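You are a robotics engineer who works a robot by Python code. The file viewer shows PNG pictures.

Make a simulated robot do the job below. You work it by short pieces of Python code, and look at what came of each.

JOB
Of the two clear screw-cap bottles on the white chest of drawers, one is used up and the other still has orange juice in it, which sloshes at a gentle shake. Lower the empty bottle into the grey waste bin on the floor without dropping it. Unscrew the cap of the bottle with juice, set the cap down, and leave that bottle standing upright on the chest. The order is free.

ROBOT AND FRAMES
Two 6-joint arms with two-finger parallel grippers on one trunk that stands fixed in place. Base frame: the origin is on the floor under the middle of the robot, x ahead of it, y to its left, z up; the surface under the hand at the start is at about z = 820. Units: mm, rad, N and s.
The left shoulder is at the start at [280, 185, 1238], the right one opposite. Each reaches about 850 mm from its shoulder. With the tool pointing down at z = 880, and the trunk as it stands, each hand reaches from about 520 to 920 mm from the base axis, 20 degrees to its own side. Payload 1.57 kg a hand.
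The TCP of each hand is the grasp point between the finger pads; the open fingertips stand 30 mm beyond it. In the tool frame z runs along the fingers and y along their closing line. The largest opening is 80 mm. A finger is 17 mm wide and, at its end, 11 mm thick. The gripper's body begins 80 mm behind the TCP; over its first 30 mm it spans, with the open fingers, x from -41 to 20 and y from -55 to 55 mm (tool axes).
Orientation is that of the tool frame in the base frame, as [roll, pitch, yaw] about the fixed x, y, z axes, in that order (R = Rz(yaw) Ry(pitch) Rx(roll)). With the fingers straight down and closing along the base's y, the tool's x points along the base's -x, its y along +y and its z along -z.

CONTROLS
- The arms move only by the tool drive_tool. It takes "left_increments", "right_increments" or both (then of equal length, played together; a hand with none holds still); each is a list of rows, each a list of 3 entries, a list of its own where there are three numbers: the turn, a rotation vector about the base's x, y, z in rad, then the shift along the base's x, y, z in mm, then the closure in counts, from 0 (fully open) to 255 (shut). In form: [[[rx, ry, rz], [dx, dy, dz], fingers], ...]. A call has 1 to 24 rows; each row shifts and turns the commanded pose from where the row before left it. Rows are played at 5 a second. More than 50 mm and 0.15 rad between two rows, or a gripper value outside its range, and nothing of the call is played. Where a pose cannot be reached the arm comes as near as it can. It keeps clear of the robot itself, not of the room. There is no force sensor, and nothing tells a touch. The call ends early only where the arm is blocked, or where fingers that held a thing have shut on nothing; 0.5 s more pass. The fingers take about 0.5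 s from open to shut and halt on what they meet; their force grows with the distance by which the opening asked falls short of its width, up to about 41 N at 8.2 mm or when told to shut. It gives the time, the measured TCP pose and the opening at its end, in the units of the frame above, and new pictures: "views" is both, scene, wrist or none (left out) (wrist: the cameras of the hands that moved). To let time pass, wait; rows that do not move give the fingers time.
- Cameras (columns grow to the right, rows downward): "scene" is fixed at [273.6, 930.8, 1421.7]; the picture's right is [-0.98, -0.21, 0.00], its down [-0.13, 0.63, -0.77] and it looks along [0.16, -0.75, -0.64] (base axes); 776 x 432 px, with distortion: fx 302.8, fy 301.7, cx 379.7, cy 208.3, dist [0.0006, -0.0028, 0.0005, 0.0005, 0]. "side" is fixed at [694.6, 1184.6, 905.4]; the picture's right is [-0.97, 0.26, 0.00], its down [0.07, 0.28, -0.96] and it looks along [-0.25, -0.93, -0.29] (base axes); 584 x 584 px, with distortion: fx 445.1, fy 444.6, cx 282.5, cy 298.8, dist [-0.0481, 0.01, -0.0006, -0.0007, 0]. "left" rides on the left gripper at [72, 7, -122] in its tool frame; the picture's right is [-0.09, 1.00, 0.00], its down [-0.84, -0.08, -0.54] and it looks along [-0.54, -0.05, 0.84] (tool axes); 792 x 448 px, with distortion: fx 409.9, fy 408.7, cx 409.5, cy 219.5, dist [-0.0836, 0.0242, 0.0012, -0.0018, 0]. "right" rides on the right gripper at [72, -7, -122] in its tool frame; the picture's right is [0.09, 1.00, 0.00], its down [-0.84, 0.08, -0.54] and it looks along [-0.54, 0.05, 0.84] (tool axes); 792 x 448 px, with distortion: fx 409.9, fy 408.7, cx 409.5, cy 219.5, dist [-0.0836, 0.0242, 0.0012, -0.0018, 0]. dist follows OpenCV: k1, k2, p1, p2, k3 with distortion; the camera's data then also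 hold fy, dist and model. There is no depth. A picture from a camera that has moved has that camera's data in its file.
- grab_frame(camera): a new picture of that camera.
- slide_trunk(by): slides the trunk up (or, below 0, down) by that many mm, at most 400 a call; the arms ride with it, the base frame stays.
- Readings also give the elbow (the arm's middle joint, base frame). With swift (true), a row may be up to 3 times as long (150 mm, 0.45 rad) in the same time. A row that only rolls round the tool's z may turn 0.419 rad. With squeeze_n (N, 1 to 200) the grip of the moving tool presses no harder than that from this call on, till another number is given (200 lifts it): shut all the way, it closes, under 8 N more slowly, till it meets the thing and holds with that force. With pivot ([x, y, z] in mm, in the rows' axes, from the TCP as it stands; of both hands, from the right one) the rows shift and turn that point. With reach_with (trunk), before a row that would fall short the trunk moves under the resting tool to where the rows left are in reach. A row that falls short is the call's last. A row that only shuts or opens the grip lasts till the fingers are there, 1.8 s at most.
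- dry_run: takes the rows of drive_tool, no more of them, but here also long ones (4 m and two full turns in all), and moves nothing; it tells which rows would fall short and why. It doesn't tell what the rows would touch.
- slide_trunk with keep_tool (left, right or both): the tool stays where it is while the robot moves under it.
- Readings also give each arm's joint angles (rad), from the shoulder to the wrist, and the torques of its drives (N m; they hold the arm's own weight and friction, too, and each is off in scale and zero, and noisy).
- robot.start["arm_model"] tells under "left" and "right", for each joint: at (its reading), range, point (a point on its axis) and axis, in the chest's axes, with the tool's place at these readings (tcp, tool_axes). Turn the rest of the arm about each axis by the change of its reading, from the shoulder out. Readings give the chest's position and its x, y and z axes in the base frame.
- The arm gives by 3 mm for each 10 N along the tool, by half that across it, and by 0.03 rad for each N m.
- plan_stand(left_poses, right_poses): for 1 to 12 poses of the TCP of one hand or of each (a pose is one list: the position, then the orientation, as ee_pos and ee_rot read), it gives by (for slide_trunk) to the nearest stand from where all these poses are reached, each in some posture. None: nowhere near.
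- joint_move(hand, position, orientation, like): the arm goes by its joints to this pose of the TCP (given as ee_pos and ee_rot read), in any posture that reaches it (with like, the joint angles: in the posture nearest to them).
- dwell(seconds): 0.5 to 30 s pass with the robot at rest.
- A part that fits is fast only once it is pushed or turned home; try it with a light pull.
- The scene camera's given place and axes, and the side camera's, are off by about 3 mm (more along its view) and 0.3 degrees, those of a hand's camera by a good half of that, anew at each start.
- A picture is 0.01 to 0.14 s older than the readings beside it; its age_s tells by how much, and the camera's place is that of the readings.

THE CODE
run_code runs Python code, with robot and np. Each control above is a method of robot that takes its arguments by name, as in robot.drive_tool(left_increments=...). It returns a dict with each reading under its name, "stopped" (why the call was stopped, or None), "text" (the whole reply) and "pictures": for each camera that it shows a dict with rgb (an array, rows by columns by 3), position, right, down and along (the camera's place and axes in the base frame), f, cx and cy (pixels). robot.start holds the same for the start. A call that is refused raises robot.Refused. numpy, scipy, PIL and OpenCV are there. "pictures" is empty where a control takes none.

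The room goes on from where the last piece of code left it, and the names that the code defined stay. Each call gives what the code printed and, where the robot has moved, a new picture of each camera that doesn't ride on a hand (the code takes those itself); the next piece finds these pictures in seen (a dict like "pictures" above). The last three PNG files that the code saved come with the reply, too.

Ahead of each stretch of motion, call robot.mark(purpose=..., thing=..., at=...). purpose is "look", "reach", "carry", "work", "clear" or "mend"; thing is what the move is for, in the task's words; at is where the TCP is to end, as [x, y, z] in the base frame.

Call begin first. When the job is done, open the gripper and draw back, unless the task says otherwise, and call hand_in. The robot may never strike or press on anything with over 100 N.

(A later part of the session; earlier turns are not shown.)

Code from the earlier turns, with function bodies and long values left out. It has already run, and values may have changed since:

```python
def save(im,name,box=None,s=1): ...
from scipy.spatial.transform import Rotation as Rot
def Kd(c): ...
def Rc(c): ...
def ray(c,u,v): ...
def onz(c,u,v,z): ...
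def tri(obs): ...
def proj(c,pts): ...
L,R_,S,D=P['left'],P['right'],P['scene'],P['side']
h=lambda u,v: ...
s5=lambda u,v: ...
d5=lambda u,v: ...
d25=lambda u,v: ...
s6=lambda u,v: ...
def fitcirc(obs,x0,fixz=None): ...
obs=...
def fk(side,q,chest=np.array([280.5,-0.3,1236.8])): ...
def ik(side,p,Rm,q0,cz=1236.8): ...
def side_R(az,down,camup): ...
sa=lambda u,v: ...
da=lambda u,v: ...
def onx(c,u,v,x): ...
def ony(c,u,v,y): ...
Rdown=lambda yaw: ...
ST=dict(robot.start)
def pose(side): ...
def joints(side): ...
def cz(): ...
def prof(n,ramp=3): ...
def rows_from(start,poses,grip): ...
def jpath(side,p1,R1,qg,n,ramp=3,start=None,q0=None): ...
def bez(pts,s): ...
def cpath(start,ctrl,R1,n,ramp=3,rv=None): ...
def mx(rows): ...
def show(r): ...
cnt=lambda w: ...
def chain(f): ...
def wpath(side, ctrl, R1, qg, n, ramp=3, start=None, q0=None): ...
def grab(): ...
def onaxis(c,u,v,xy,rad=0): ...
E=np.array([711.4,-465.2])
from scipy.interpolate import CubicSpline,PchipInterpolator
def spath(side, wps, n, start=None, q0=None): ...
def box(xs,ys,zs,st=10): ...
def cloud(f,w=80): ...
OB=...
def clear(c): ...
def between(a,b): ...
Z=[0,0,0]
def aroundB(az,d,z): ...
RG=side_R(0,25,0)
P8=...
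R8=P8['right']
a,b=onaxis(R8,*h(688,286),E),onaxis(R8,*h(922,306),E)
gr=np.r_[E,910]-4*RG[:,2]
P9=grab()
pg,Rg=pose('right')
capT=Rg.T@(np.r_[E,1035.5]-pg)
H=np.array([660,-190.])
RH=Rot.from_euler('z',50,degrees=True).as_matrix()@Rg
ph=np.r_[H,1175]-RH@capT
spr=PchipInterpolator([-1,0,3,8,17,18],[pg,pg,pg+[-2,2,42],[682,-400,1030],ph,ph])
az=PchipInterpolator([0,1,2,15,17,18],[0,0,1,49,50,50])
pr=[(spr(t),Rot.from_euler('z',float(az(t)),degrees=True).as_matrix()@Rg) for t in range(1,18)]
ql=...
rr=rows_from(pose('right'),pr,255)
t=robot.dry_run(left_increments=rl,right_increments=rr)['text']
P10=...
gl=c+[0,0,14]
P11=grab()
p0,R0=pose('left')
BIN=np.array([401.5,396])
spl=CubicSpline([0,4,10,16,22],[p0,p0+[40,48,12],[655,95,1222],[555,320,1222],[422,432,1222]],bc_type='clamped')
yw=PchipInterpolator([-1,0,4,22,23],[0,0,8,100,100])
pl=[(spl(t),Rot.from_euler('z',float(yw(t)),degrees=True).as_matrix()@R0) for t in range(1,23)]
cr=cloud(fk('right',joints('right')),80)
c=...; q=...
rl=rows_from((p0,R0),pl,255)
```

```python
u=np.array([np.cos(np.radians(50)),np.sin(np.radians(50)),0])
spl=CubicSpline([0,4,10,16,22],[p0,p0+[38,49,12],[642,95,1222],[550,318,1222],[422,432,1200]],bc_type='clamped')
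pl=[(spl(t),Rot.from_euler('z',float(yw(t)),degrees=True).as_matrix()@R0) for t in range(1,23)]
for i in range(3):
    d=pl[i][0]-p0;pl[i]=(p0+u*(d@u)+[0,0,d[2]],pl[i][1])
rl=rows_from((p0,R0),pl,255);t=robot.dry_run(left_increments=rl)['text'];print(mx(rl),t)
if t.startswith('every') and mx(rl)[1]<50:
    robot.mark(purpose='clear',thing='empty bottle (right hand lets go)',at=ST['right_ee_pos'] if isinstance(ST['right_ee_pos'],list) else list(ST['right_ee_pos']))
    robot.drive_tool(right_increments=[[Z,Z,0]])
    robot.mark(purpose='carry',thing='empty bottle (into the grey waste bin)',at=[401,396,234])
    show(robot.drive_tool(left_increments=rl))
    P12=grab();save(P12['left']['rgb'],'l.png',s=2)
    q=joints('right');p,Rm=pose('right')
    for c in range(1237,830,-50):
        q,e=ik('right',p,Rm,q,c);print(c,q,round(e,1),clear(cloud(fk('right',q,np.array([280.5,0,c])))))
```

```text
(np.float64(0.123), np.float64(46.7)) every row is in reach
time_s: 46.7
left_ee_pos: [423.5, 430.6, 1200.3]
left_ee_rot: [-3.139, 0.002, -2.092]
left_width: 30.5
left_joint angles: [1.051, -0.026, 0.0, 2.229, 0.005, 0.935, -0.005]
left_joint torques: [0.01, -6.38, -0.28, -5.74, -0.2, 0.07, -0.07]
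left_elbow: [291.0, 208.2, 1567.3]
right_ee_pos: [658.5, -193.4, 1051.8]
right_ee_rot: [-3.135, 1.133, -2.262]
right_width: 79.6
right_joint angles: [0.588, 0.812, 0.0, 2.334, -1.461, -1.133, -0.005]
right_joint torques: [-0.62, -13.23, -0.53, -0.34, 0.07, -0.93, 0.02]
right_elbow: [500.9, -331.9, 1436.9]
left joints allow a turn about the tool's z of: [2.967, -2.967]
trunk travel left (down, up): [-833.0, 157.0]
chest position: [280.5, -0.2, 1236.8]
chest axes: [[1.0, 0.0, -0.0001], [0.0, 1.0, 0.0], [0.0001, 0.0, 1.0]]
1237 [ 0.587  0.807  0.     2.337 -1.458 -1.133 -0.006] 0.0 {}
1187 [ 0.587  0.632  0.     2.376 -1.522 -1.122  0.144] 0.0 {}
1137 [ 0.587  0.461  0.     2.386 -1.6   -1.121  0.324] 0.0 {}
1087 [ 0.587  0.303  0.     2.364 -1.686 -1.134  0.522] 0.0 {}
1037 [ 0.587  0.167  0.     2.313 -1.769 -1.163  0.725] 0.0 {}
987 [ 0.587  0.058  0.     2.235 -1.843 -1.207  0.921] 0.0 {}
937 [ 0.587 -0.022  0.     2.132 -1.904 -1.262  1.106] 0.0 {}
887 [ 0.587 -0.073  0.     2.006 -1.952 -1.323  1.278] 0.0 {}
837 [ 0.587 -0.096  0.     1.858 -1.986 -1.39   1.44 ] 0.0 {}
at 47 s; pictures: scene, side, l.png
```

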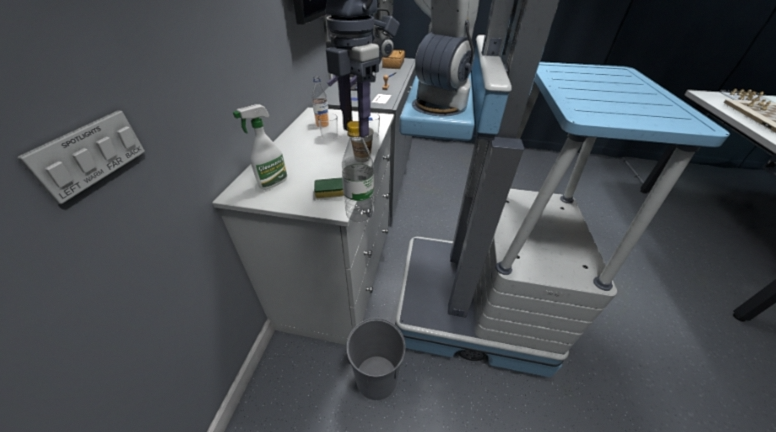

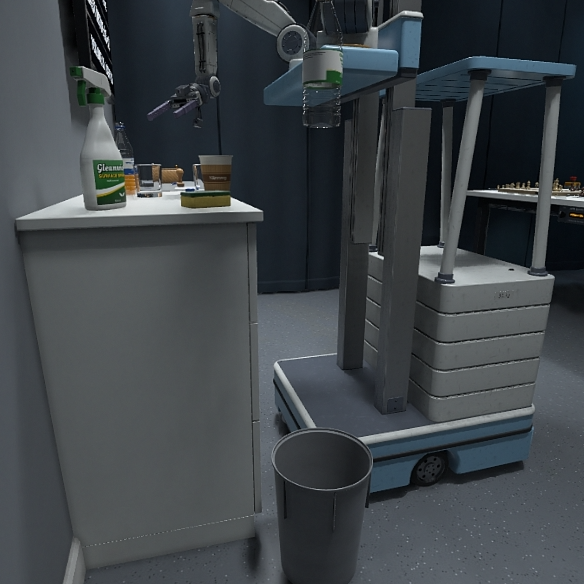

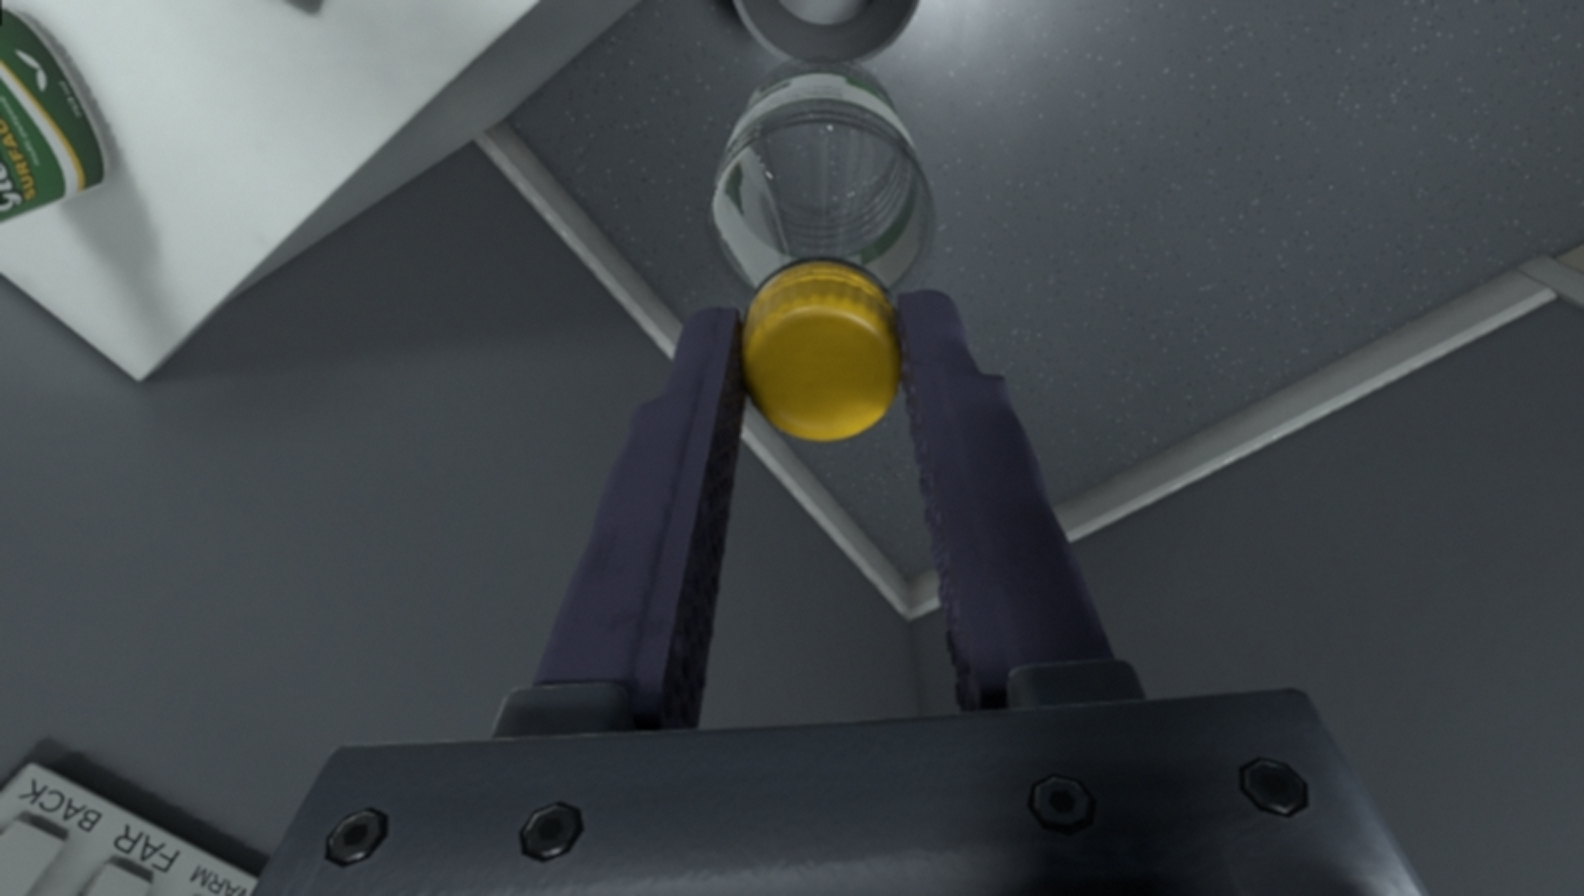

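```python
print(robot.plan_stand(left_poses=[[403,398,228,np.pi,0,-2.092]])['text'])
show(robot.slide_trunk(by=-400,keep_tool='right'))
p0,R0=pose('left')
pl=cpath((p0,R0),[[425,435,640],[410,411,560]],R0,8,2)
rl=rows_from((p0,R0),pl,255)
pl2=cpath(pl[-1],[[403,398,450],[403,398,228]],R0,12,2)
print(mx(rl),robot.dry_run(left_increments=rl+rows_from(pl[-1],pl2,255))['text'])
P13=grab();save(P13['left']['rgb'],'l.png',s=2)
```

```text
by: -400.0
time_s: 53.4
left_ee_pos: [422.6, 431.7, 800.0]
left_ee_rot: [-3.139, 0.004, -2.092]
left_width: 30.5
left_joint angles: [1.051, -0.024, 0.0, 2.227, 0.003, 0.934, -0.005]
left_joint torques: [-0.21, -5.75, -0.27, -5.68, -0.1, 0.02, -0.08]
left_elbow: [294.1, 209.8, 1169.8]
right_ee_pos: [658.8, -193.1, 1051.7]
right_ee_rot: [-3.135, 1.13, -2.26]
right_width: 79.6
right_joint angles: [0.586, -0.093, 0.0, 1.861, -1.986, -1.389, 1.433]
right_joint torques: [-0.45, -6.17, -0.57, -4.75, 0.95, -0.1, -0.01]
right_elbow: [285.1, -189.8, 1171.2]
trunk travel left (down, up): [-433.0, 557.0]
chest position: [279.4, -1.0, 840.0]
chest axes: [[1.0, 0.0, -0.0001], [0.0, 1.0, 0.0], [0.0001, 0.0, 1.0]]
(np.float64(0.0), np.float64(43.4)) every row is in reach
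at 53 s; pictures: scene, side, l.png
```

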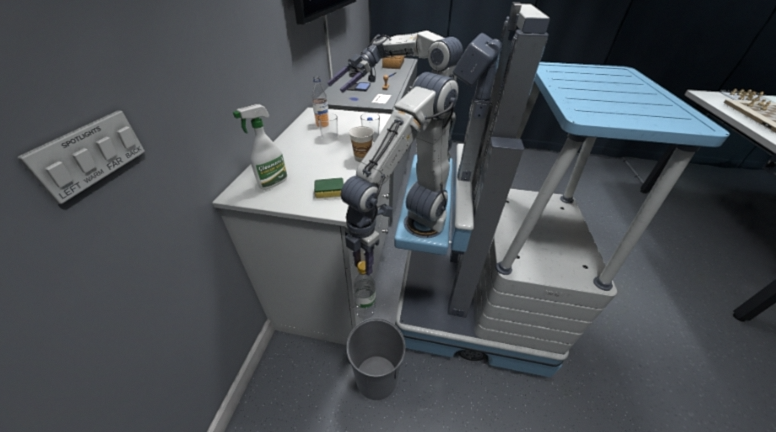

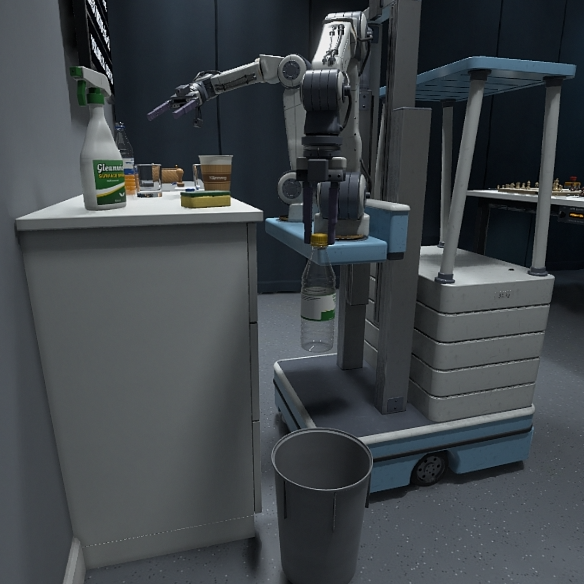

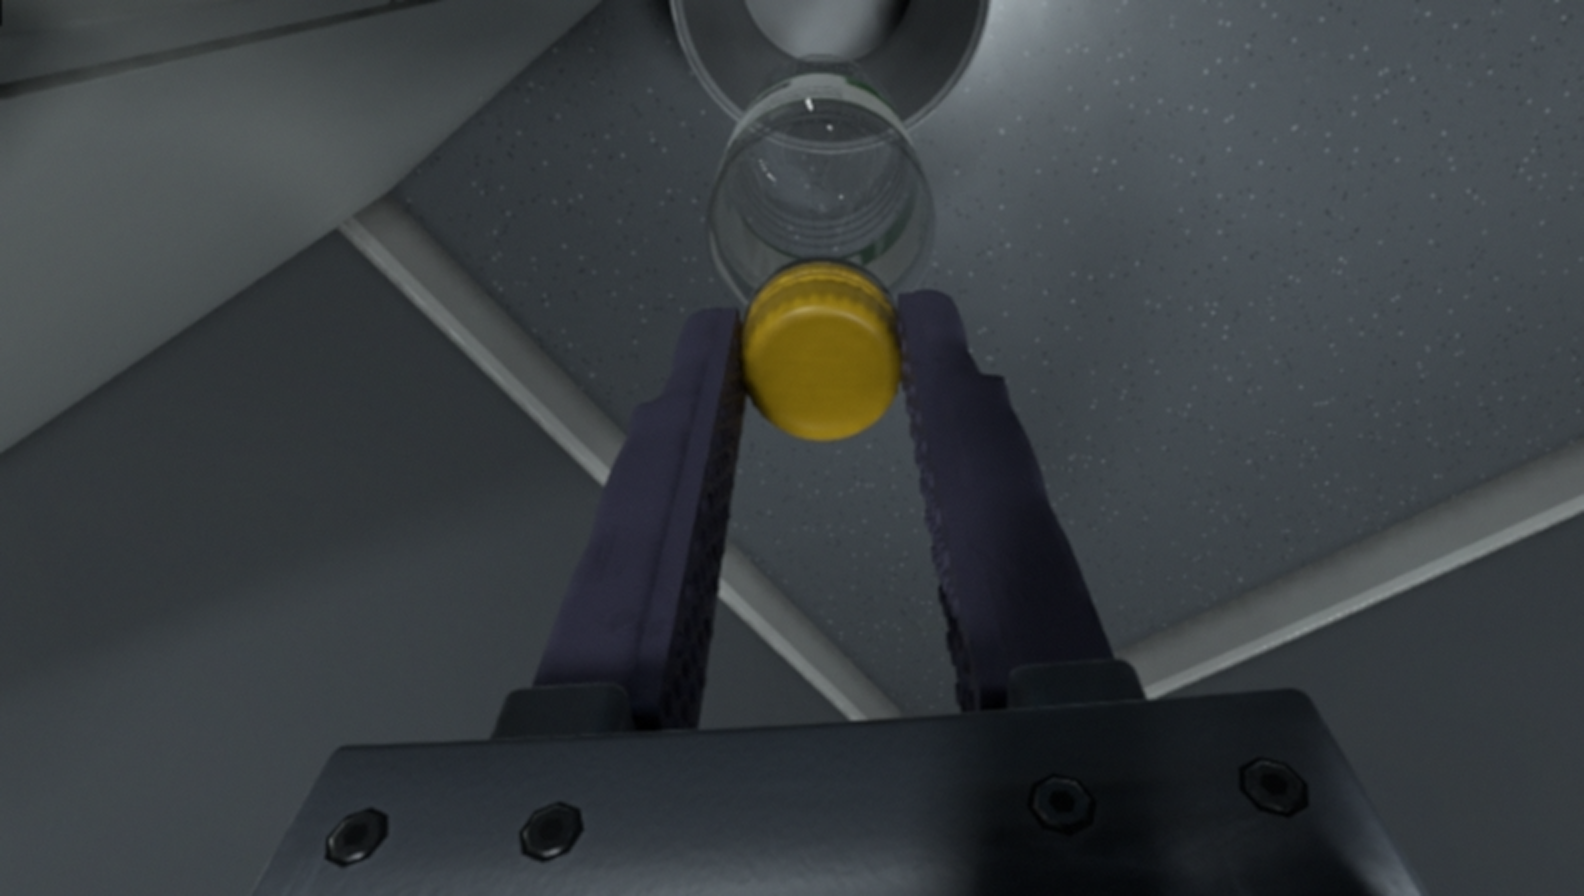

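```python
L13=P13['left']
o2=[(L13,*h(*p)) for p in [(671,5),(690,72),(735,120),(830,153),(915,126),(965,72),(990,5)]]
rim,err=fitcirc(obs+o2,[400,400,293,110]);print(rim,err,fitcirc(o2,[400,400,293,110],293))
fl_obs=[(S,*s6(*p)) for p in [(355,530),(400,474),(460,457),(520,473),(567,525)]]+[(L13,*h(*p)) for p in [(745,2),(765,38),(790,56),(875,50),(900,25),(909,2)]]
print(fitcirc(fl_obs,[400,400,5,85]))
tgt=np.r_[rim[:2]+[2,4],262]
spl=PchipInterpolator([-1,0,2,5,9,14,18,19],[p0,p0,p0+[0,0,-55],[418,424,625],[*(tgt[:2]+[1,2]),475],[*tgt[:2],320],tgt,tgt])
pl=[(spl(t),R0) for t in range(1,19)]
rl=rows_from((p0,R0),pl,255);t=robot.dry_run(left_increments=rl)['text'];print(mx(rl),t)
if t.startswith('every') and np.linalg.norm(rim[:2]-BIN)<15:
    show(robot.drive_tool(left_increments=rl))
    P14=grab();save(P14['left']['rgb'],'l.png',s=2);save(P14['scene']['rgb'],'s2.png',(300,260,460,420),6);save(P14['side']['rgb'],'d2.png',(220,334,440,584),4)
```

```text
[399.2 404.8 297.2 111.3] 6.2 (array([397.4, 409.3, 293. , 111.2]), np.float64(1.7))
(array([397.9, 410.2,  49.9,  82.5]), np.float64(1.0))
(np.float64(0.0), np.float64(42.2)) every row is in reach
time_s: 57.5
left_ee_pos: [399.6, 408.3, 262.6]
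left_ee_rot: [-3.14, 0.001, -2.092]
left_width: 30.5
left_joint angles: [1.079, 1.669, 0.0, 1.836, -0.005, -0.363, -0.028]
left_joint torques: [-0.42, -12.88, -0.24, 0.13, -0.05, 0.02, -0.08]
left_elbow: [433.4, 472.8, 772.7]
right_ee_pos: [658.8, -193.1, 1051.3]
right_ee_rot: [-3.135, 1.13, -2.26]
right_width: 79.6
right_joint angles: [0.586, -0.093, 0.0, 1.862, -1.986, -1.389, 1.433]
right_joint torques: [-0.58, -6.22, -0.56, -5.08, 0.92, -0.12, 0.04]
right_elbow: [285.1, -189.8, 1171.2]
left joints allow a turn about the tool's z of: [2.967, -2.967]
trunk travel left (down, up): [-433.0, 557.0]
chest position: [279.4, -1.0, 840.0]
chest axes: [[1.0, 0.0, -0.0001], [0.0, 1.0, 0.0], [0.0001, 0.0, 1.0]]
at 58 s; pictures: scene, side, l.png, s2.png, d2.png
```

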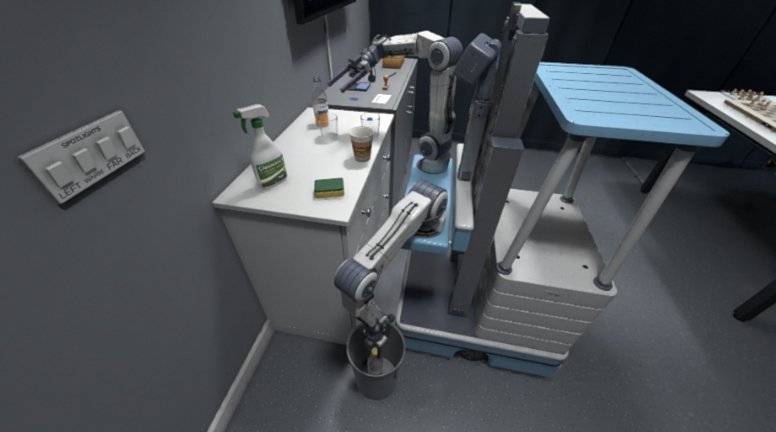

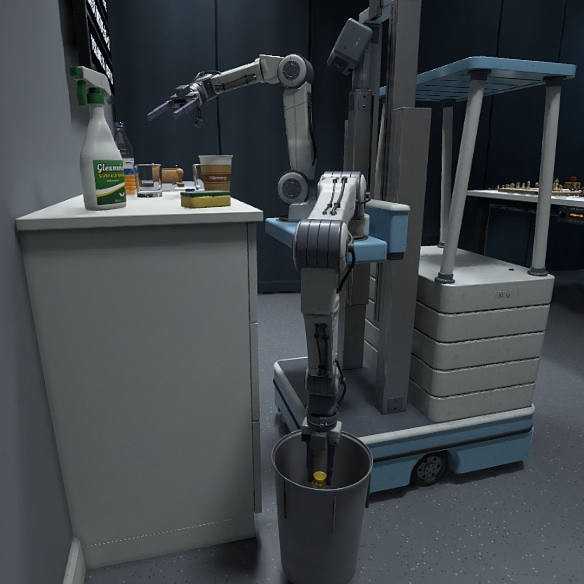

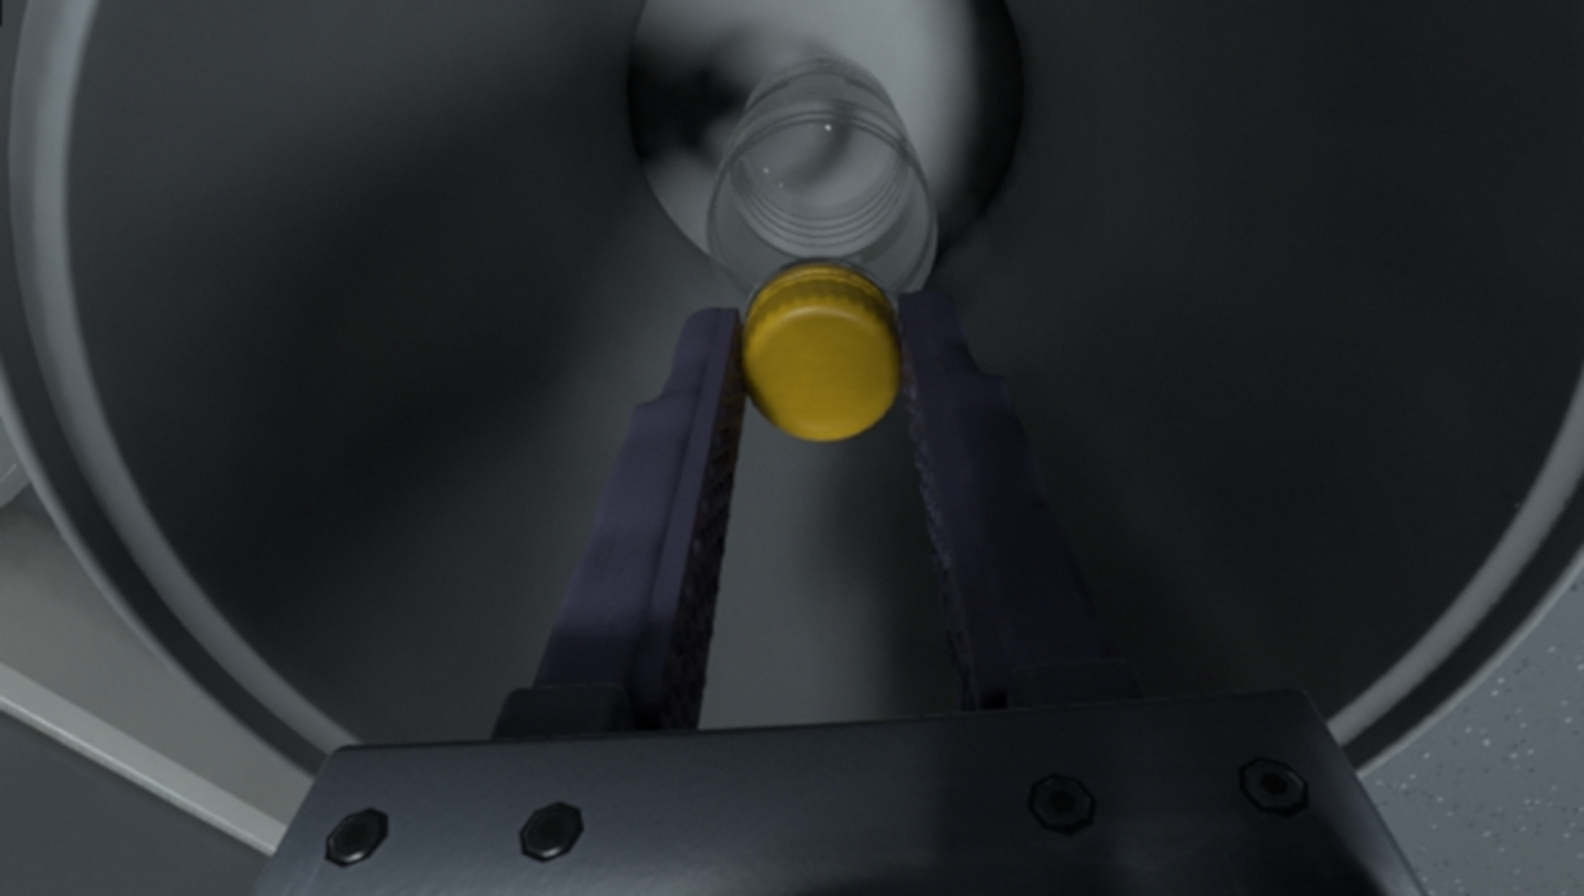

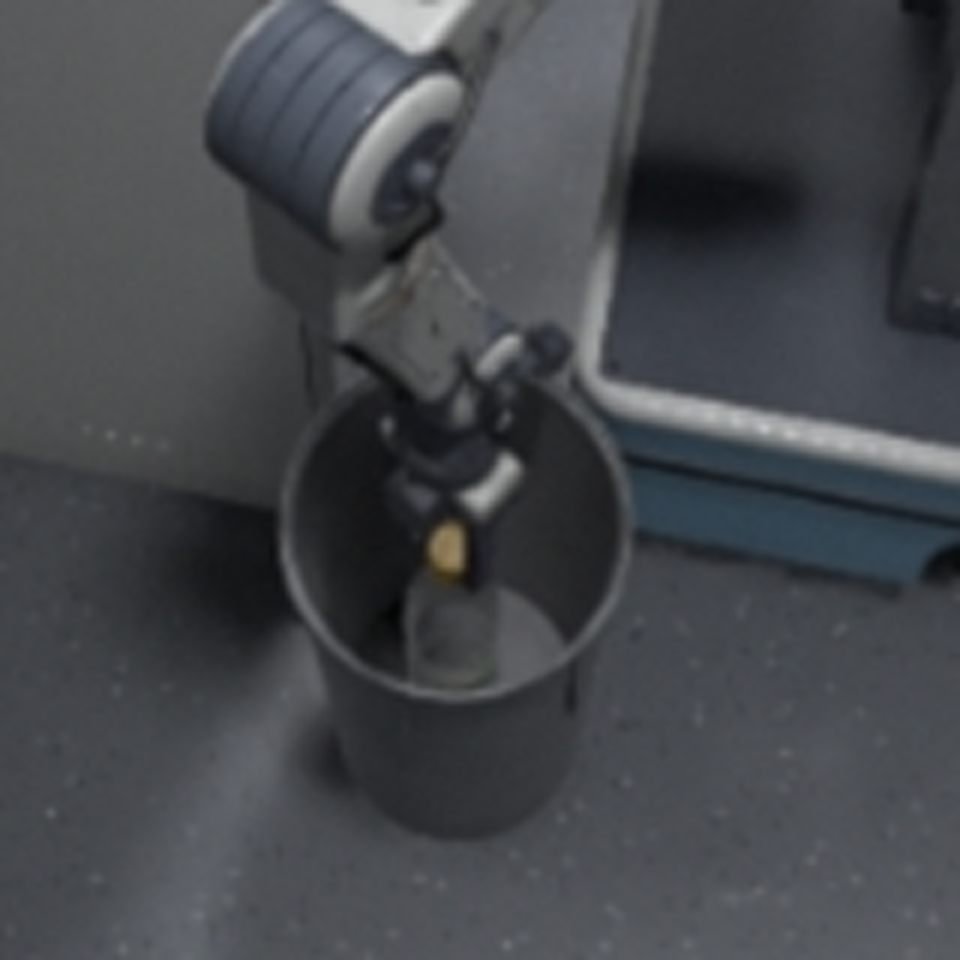

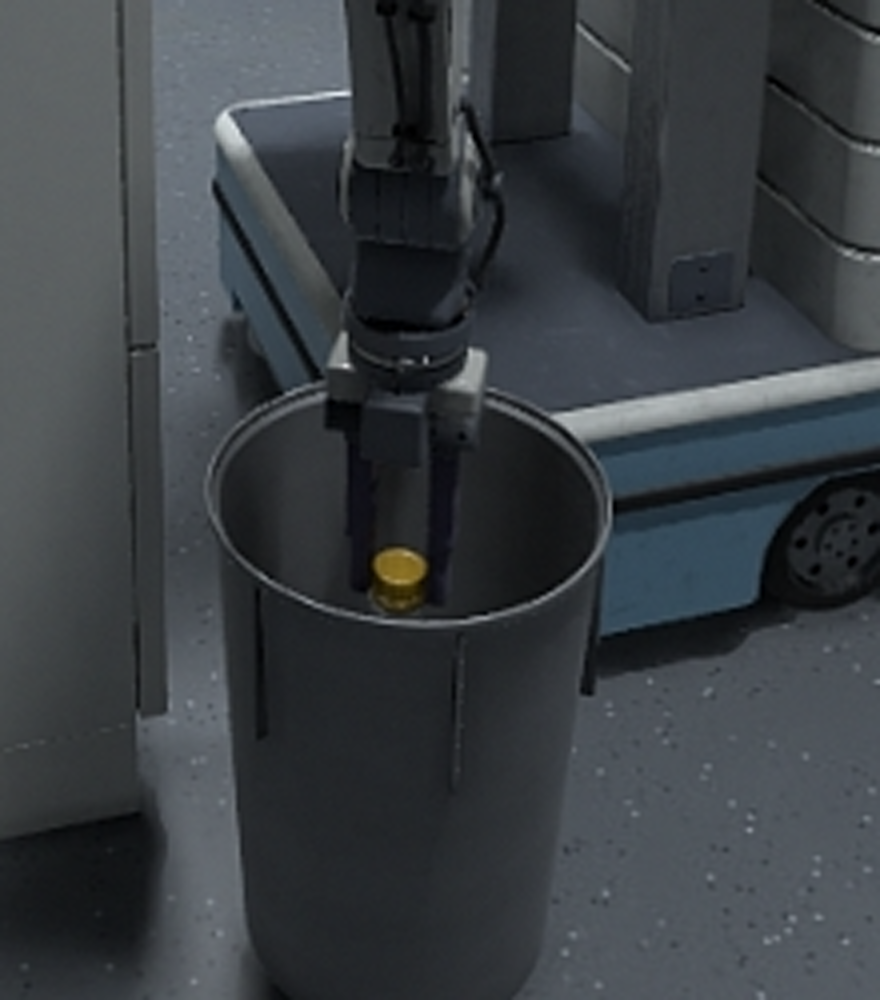

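```python
L14=P14['left']
o14=[(L14,*h(*p)) for p in [(644,2),(628,90),(643,175),(675,225),(703,250),(1003,2),(1025,90),(1010,165),(980,218),(945,250)]]
for z in (0,5,10,20,30):
    print(z,fitcirc(o14,[400,400,z,85],z),fitcirc(fl_obs[:5],[400,400,z,85],z),fitcirc(fl_obs[5:],[400,400,z,85],z))
def tq(n=5):
    rs=[robot.grab_frame(camera='left') for _ in range(n)]
    return np.mean([r['left_joint torques'] for r in rs],0) if 'left_joint torques' in rs[0] else None
T0=tq();print(T0)
```

```text
0 (array([398.3, 409.8,   0. ,  88.6]), np.float64(1.0)) (array([402.5, 392.3,   0. ,  86.3]), np.float64(0.8)) (array([398.7, 412.1,   0. ,  87.2]), np.float64(1.0))
5 (array([397.8, 409. ,   5. ,  87.5]), np.float64(0.9)) (array([402.1, 394.1,   5. ,  86. ]), np.float64(0.8)) (array([398.6, 411.9,   5. ,  86.8]), np.float64(1.0))
10 (array([397.3, 408.3,  10. ,  86.3]), np.float64(0.9)) (array([401.6, 396. ,  10. ,  85.7]), np.float64(0.8)) (array([398.5, 411.7,  10. ,  86.3]), np.float64(1.0))
20 (array([396.2, 406.7,  20. ,  84. ]), np.float64(0.9)) (array([400.7, 399.8,  20. ,  85.1]), np.float64(0.8)) (array([398.3, 411.3,  20. ,  85.3]), np.float64(1.0))
30 (array([395.2, 405.1,  30. ,  81.7]), np.float64(0.9)) (array([399.8, 403.6,  30. ,  84.5]), np.float64(0.8)) (array([398.1, 410.9,  30. ,  84.4]), np.float64(0.9))
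None
at 58 s; pictures: none, as the robot has not moved
```

```python
tb=ST['left_joint torques'][1]
r=robot.drive_tool(left_increments=[[Z,[0,0,-z],255] for z in (9,8,4)]);zc=262.3-21
print(zc,r['left_ee_pos'],r['left_joint torques'])
while r['left_joint torques'][1]-tb<1.0 and zc>230:
    r=robot.drive_tool(left_increments=[[Z,[0,0,-2.2],255]]);zc-=2.2
    print(zc,r['left_ee_pos'],r['left_joint torques'])
show(r)
P15=grab();save(P15['left']['rgb'],'l.png',s=2)
```

```text
241.3 [401.3, 408.7, 240.0] [0.12, -12.82, -0.36, 0.32, -0.12, 0.03, -0.12]
239.10000000000002 [400.9, 408.6, 239.3] [-0.22, -12.78, -0.34, 0.1, -0.1, 0.11, -0.09]
236.90000000000003 [401.0, 409.0, 235.0] [-0.24, -12.72, -0.37, 0.09, -0.1, 0.17, -0.07]
234.70000000000005 [400.8, 408.0, 234.0] [-0.25, -12.76, -0.28, 0.22, -0.03, 0.09, -0.12]
232.50000000000006 [400.9, 408.2, 233.5] [-0.23, -11.37, -0.34, -0.17, -0.08, 0.22, -0.08]
time_s: 61.0
left_ee_pos: [400.9, 408.2, 233.5]
left_ee_rot: [-3.14, 0.001, -2.092]
left_width: 30.5
left_joint angles: [1.079, 1.752, 0.0, 1.728, -0.005, -0.339, -0.026]
left_joint torques: [-0.23, -11.37, -0.34, -0.17, -0.08, 0.22, -0.08]
left_elbow: [429.9, 464.6, 743.5]
right_ee_pos: [658.0, -193.7, 1052.2]
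right_ee_rot: [-3.135, 1.132, -2.262]
right_width: 79.6
right_joint angles: [0.586, -0.093, 0.0, 1.862, -1.986, -1.389, 1.433]
right_joint torques: [-0.41, -6.11, -0.51, -4.68, 0.92, -0.09, -0.02]
right_elbow: [285.1, -189.8, 1171.2]
left joints allow a turn about the tool's z of: [2.967, -2.967]
trunk travel left (down, up): [-433.0, 557.0]
chest position: [279.3, -1.0, 840.1]
chest axes: [[1.0, 0.0, 0.0], [0.0, 1.0, 0.0], [0.0, 0.0, 1.0]]
at 61 s; pictures: scene, side, l.png
```

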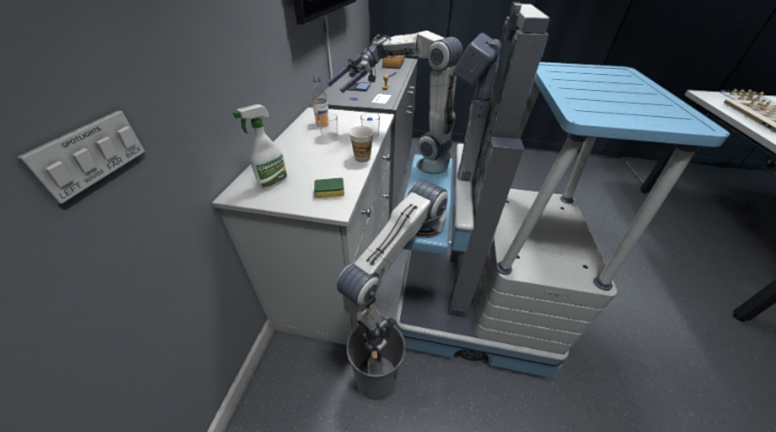

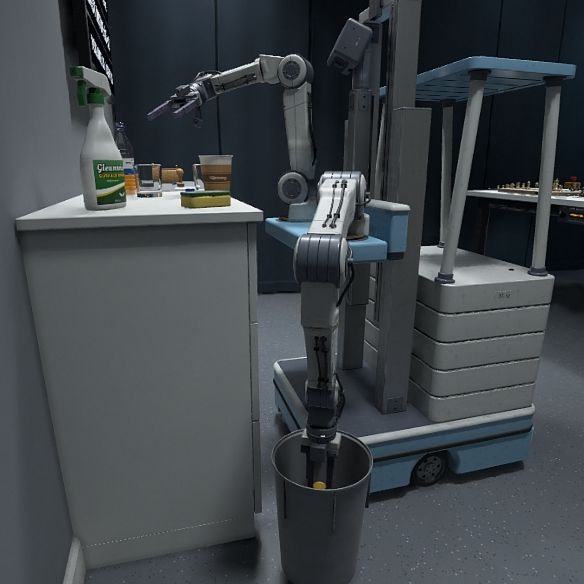

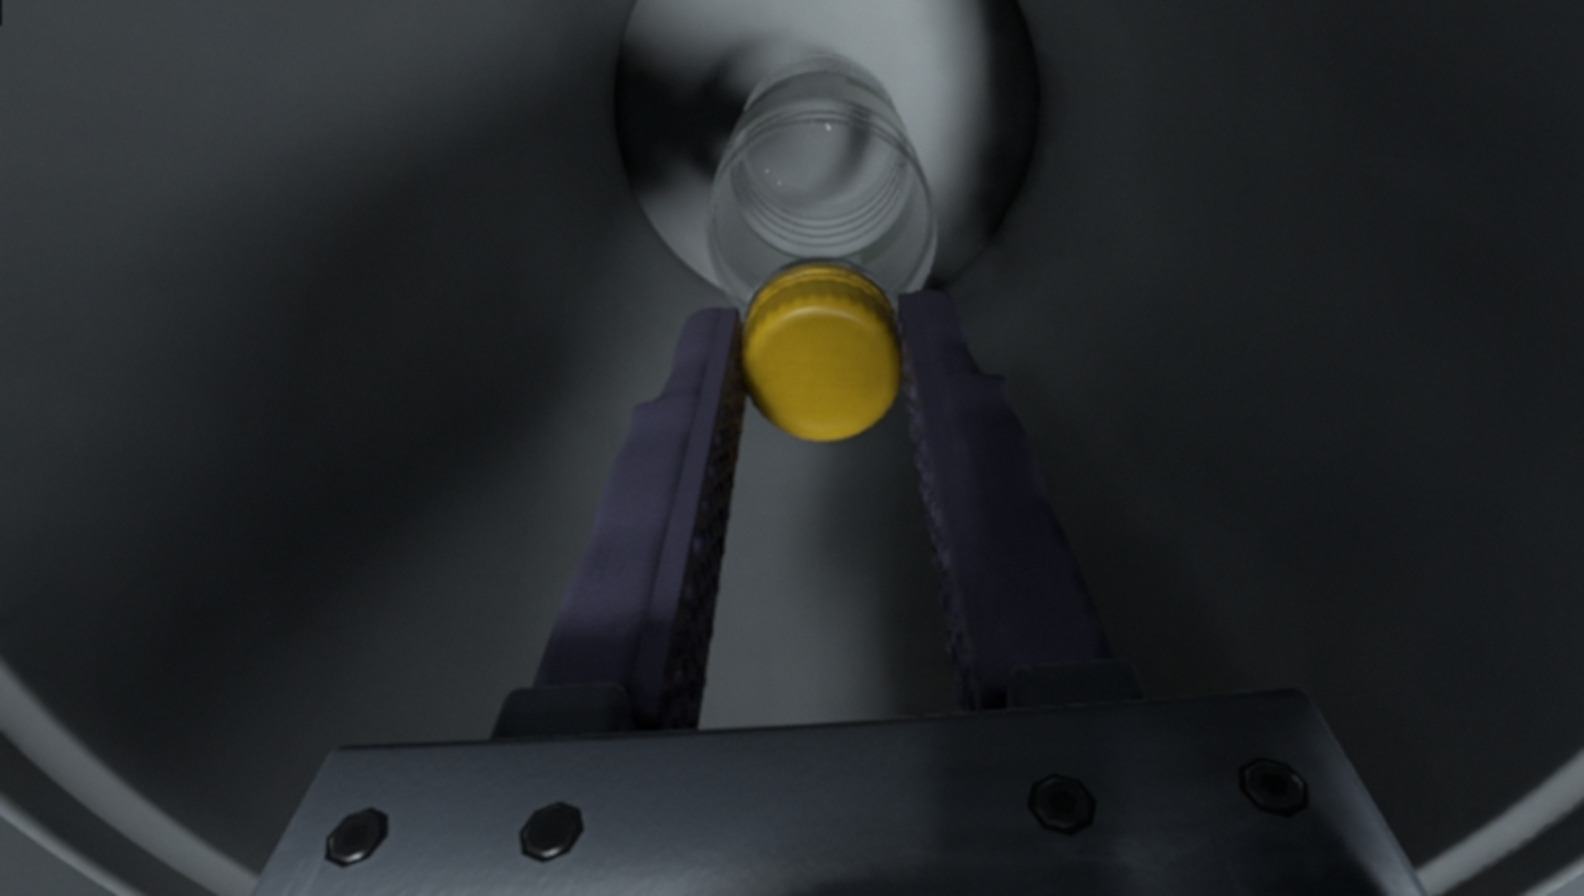

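```python
robot.mark(purpose='clear',thing='empty bottle in the grey waste bin',at=[401,408,450])
robot.drive_tool(left_increments=[[Z,Z,0]])
p0,R0=pose('left')
show(robot.drive_tool(left_increments=rows_from((p0,R0),cpath((p0,R0),[p0+[0,0,217]],R0,8),0)))
P16=grab();save(P16['left']['rgb'],'l.png',s=1.5);save(P16['scene']['rgb'],'s.png',(200,40,420,240),5);save(P16['side']['rgb'],'d.png',(60,50,280,250),5)
```

```text
time_s: 64.0
left_ee_pos: [400.8, 409.4, 449.3]
left_ee_rot: [-3.14, 0.001, -2.092]
left_width: 80.1
left_joint angles: [1.077, 1.079, 0.0, 2.365, -0.005, -0.302, -0.024]
left_joint torques: [-0.13, -13.13, -0.3, 0.33, -0.11, 0.18, -0.1]
left_elbow: [427.8, 453.7, 961.5]
right_ee_pos: [658.1, -193.6, 1052.1]
right_ee_rot: [-3.135, 1.132, -2.262]
right_width: 79.6
right_joint angles: [0.586, -0.093, 0.0, 1.862, -1.986, -1.389, 1.433]
right_joint torques: [-0.55, -5.95, -0.57, -5.24, 0.89, -0.15, 0.03]
right_elbow: [285.1, -189.8, 1171.2]
left joints allow a turn about the tool's z of: [2.967, -2.967]
trunk travel left (down, up): [-433.0, 557.0]
chest position: [279.4, -1.0, 839.9]
chest axes: [[1.0, 0.0, -0.0001], [0.0, 1.0, 0.0], [0.0001, 0.0, 1.0]]
at 64 s; pictures: scene, side, l.png, s.png, d.png
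```

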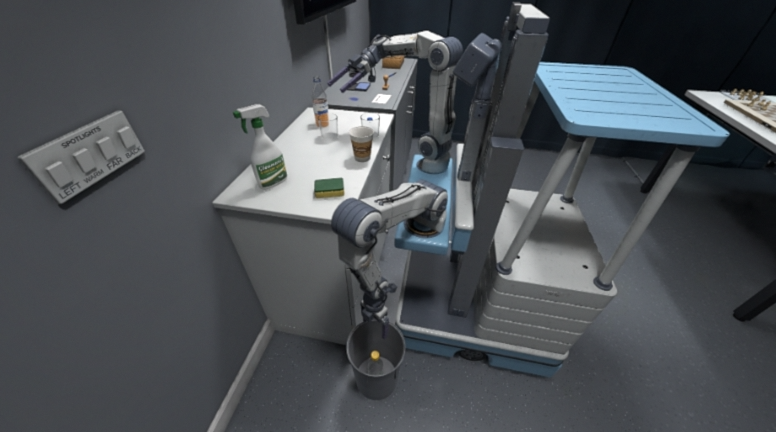

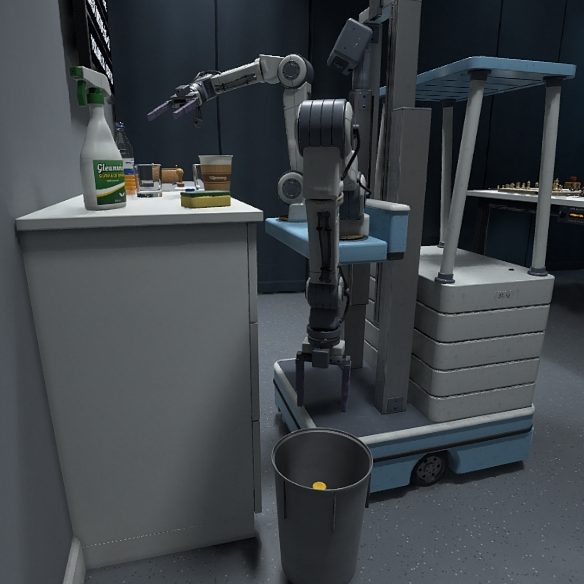

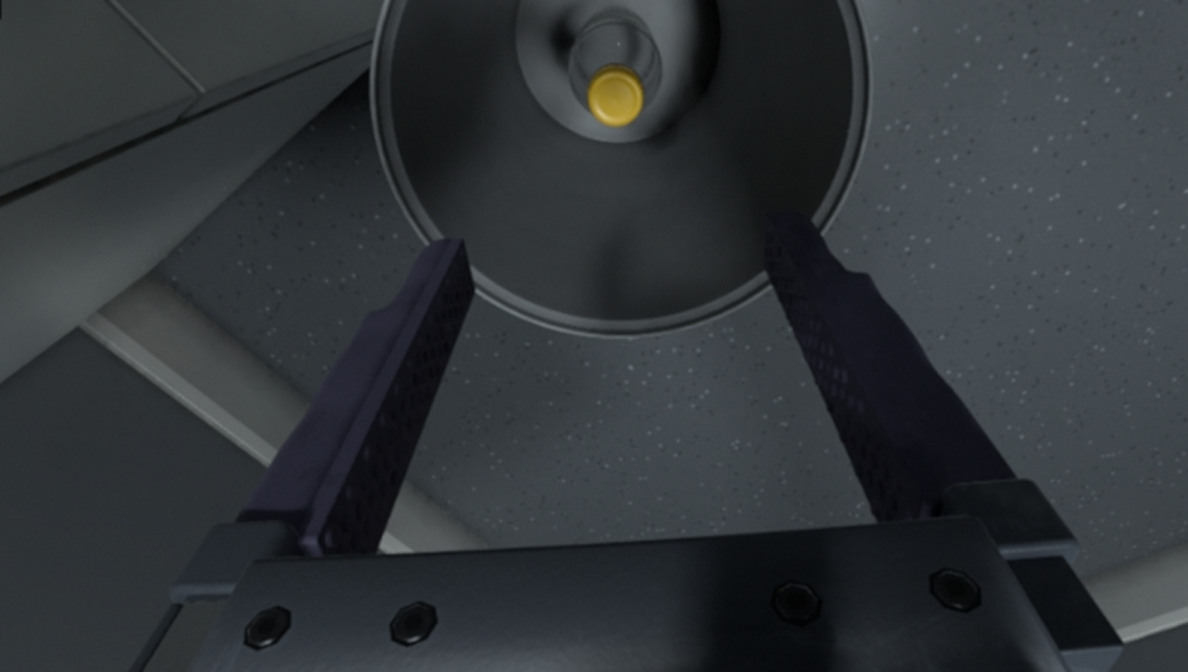

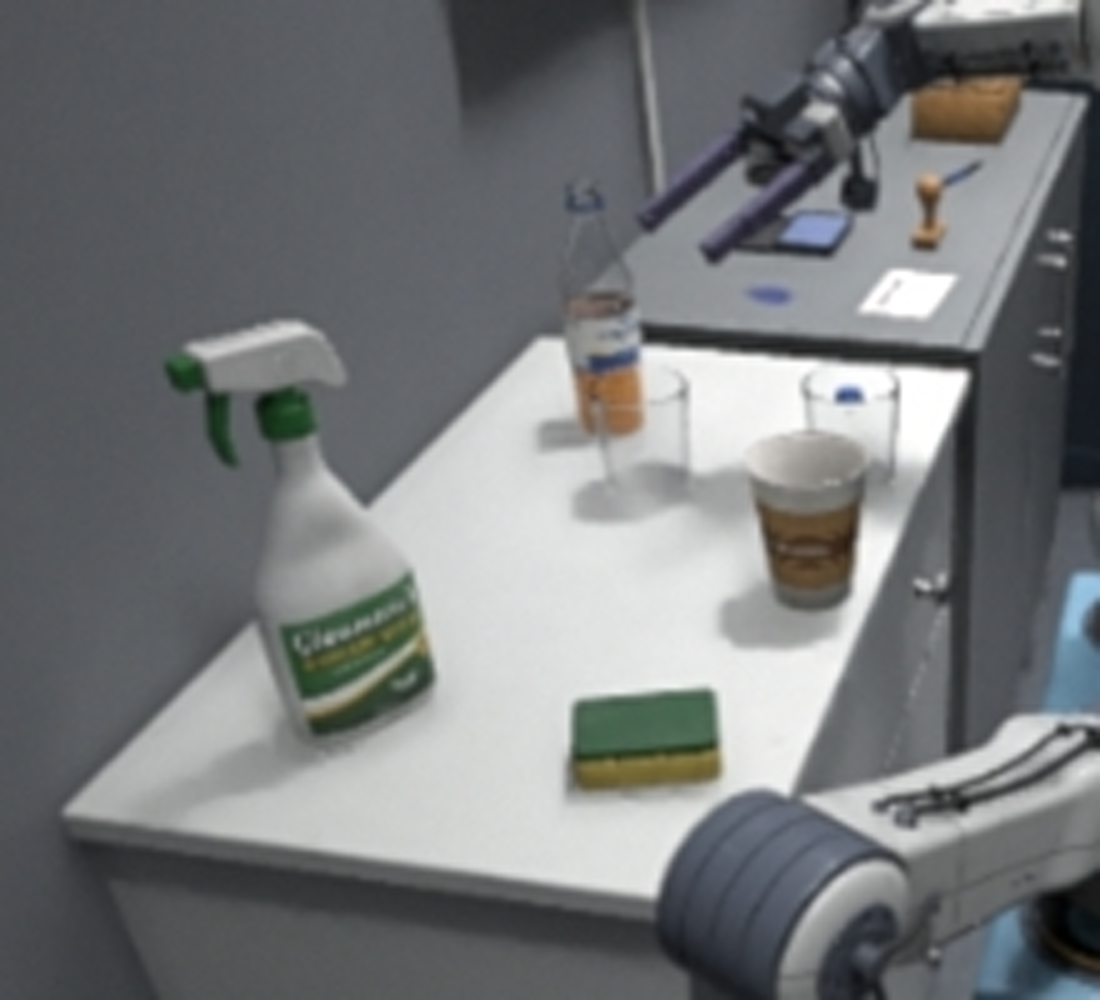

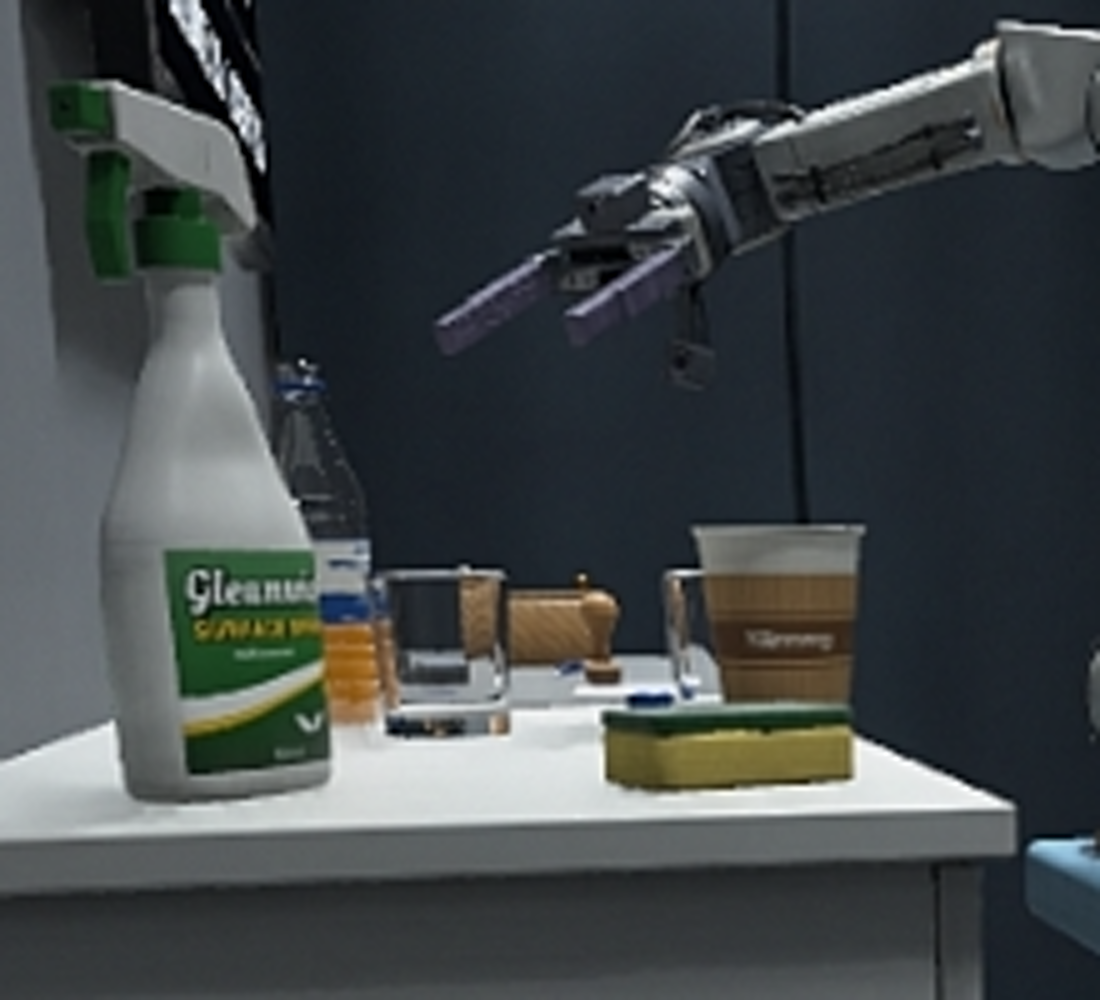

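Request:
hand_in()

```text
Handed in.
```

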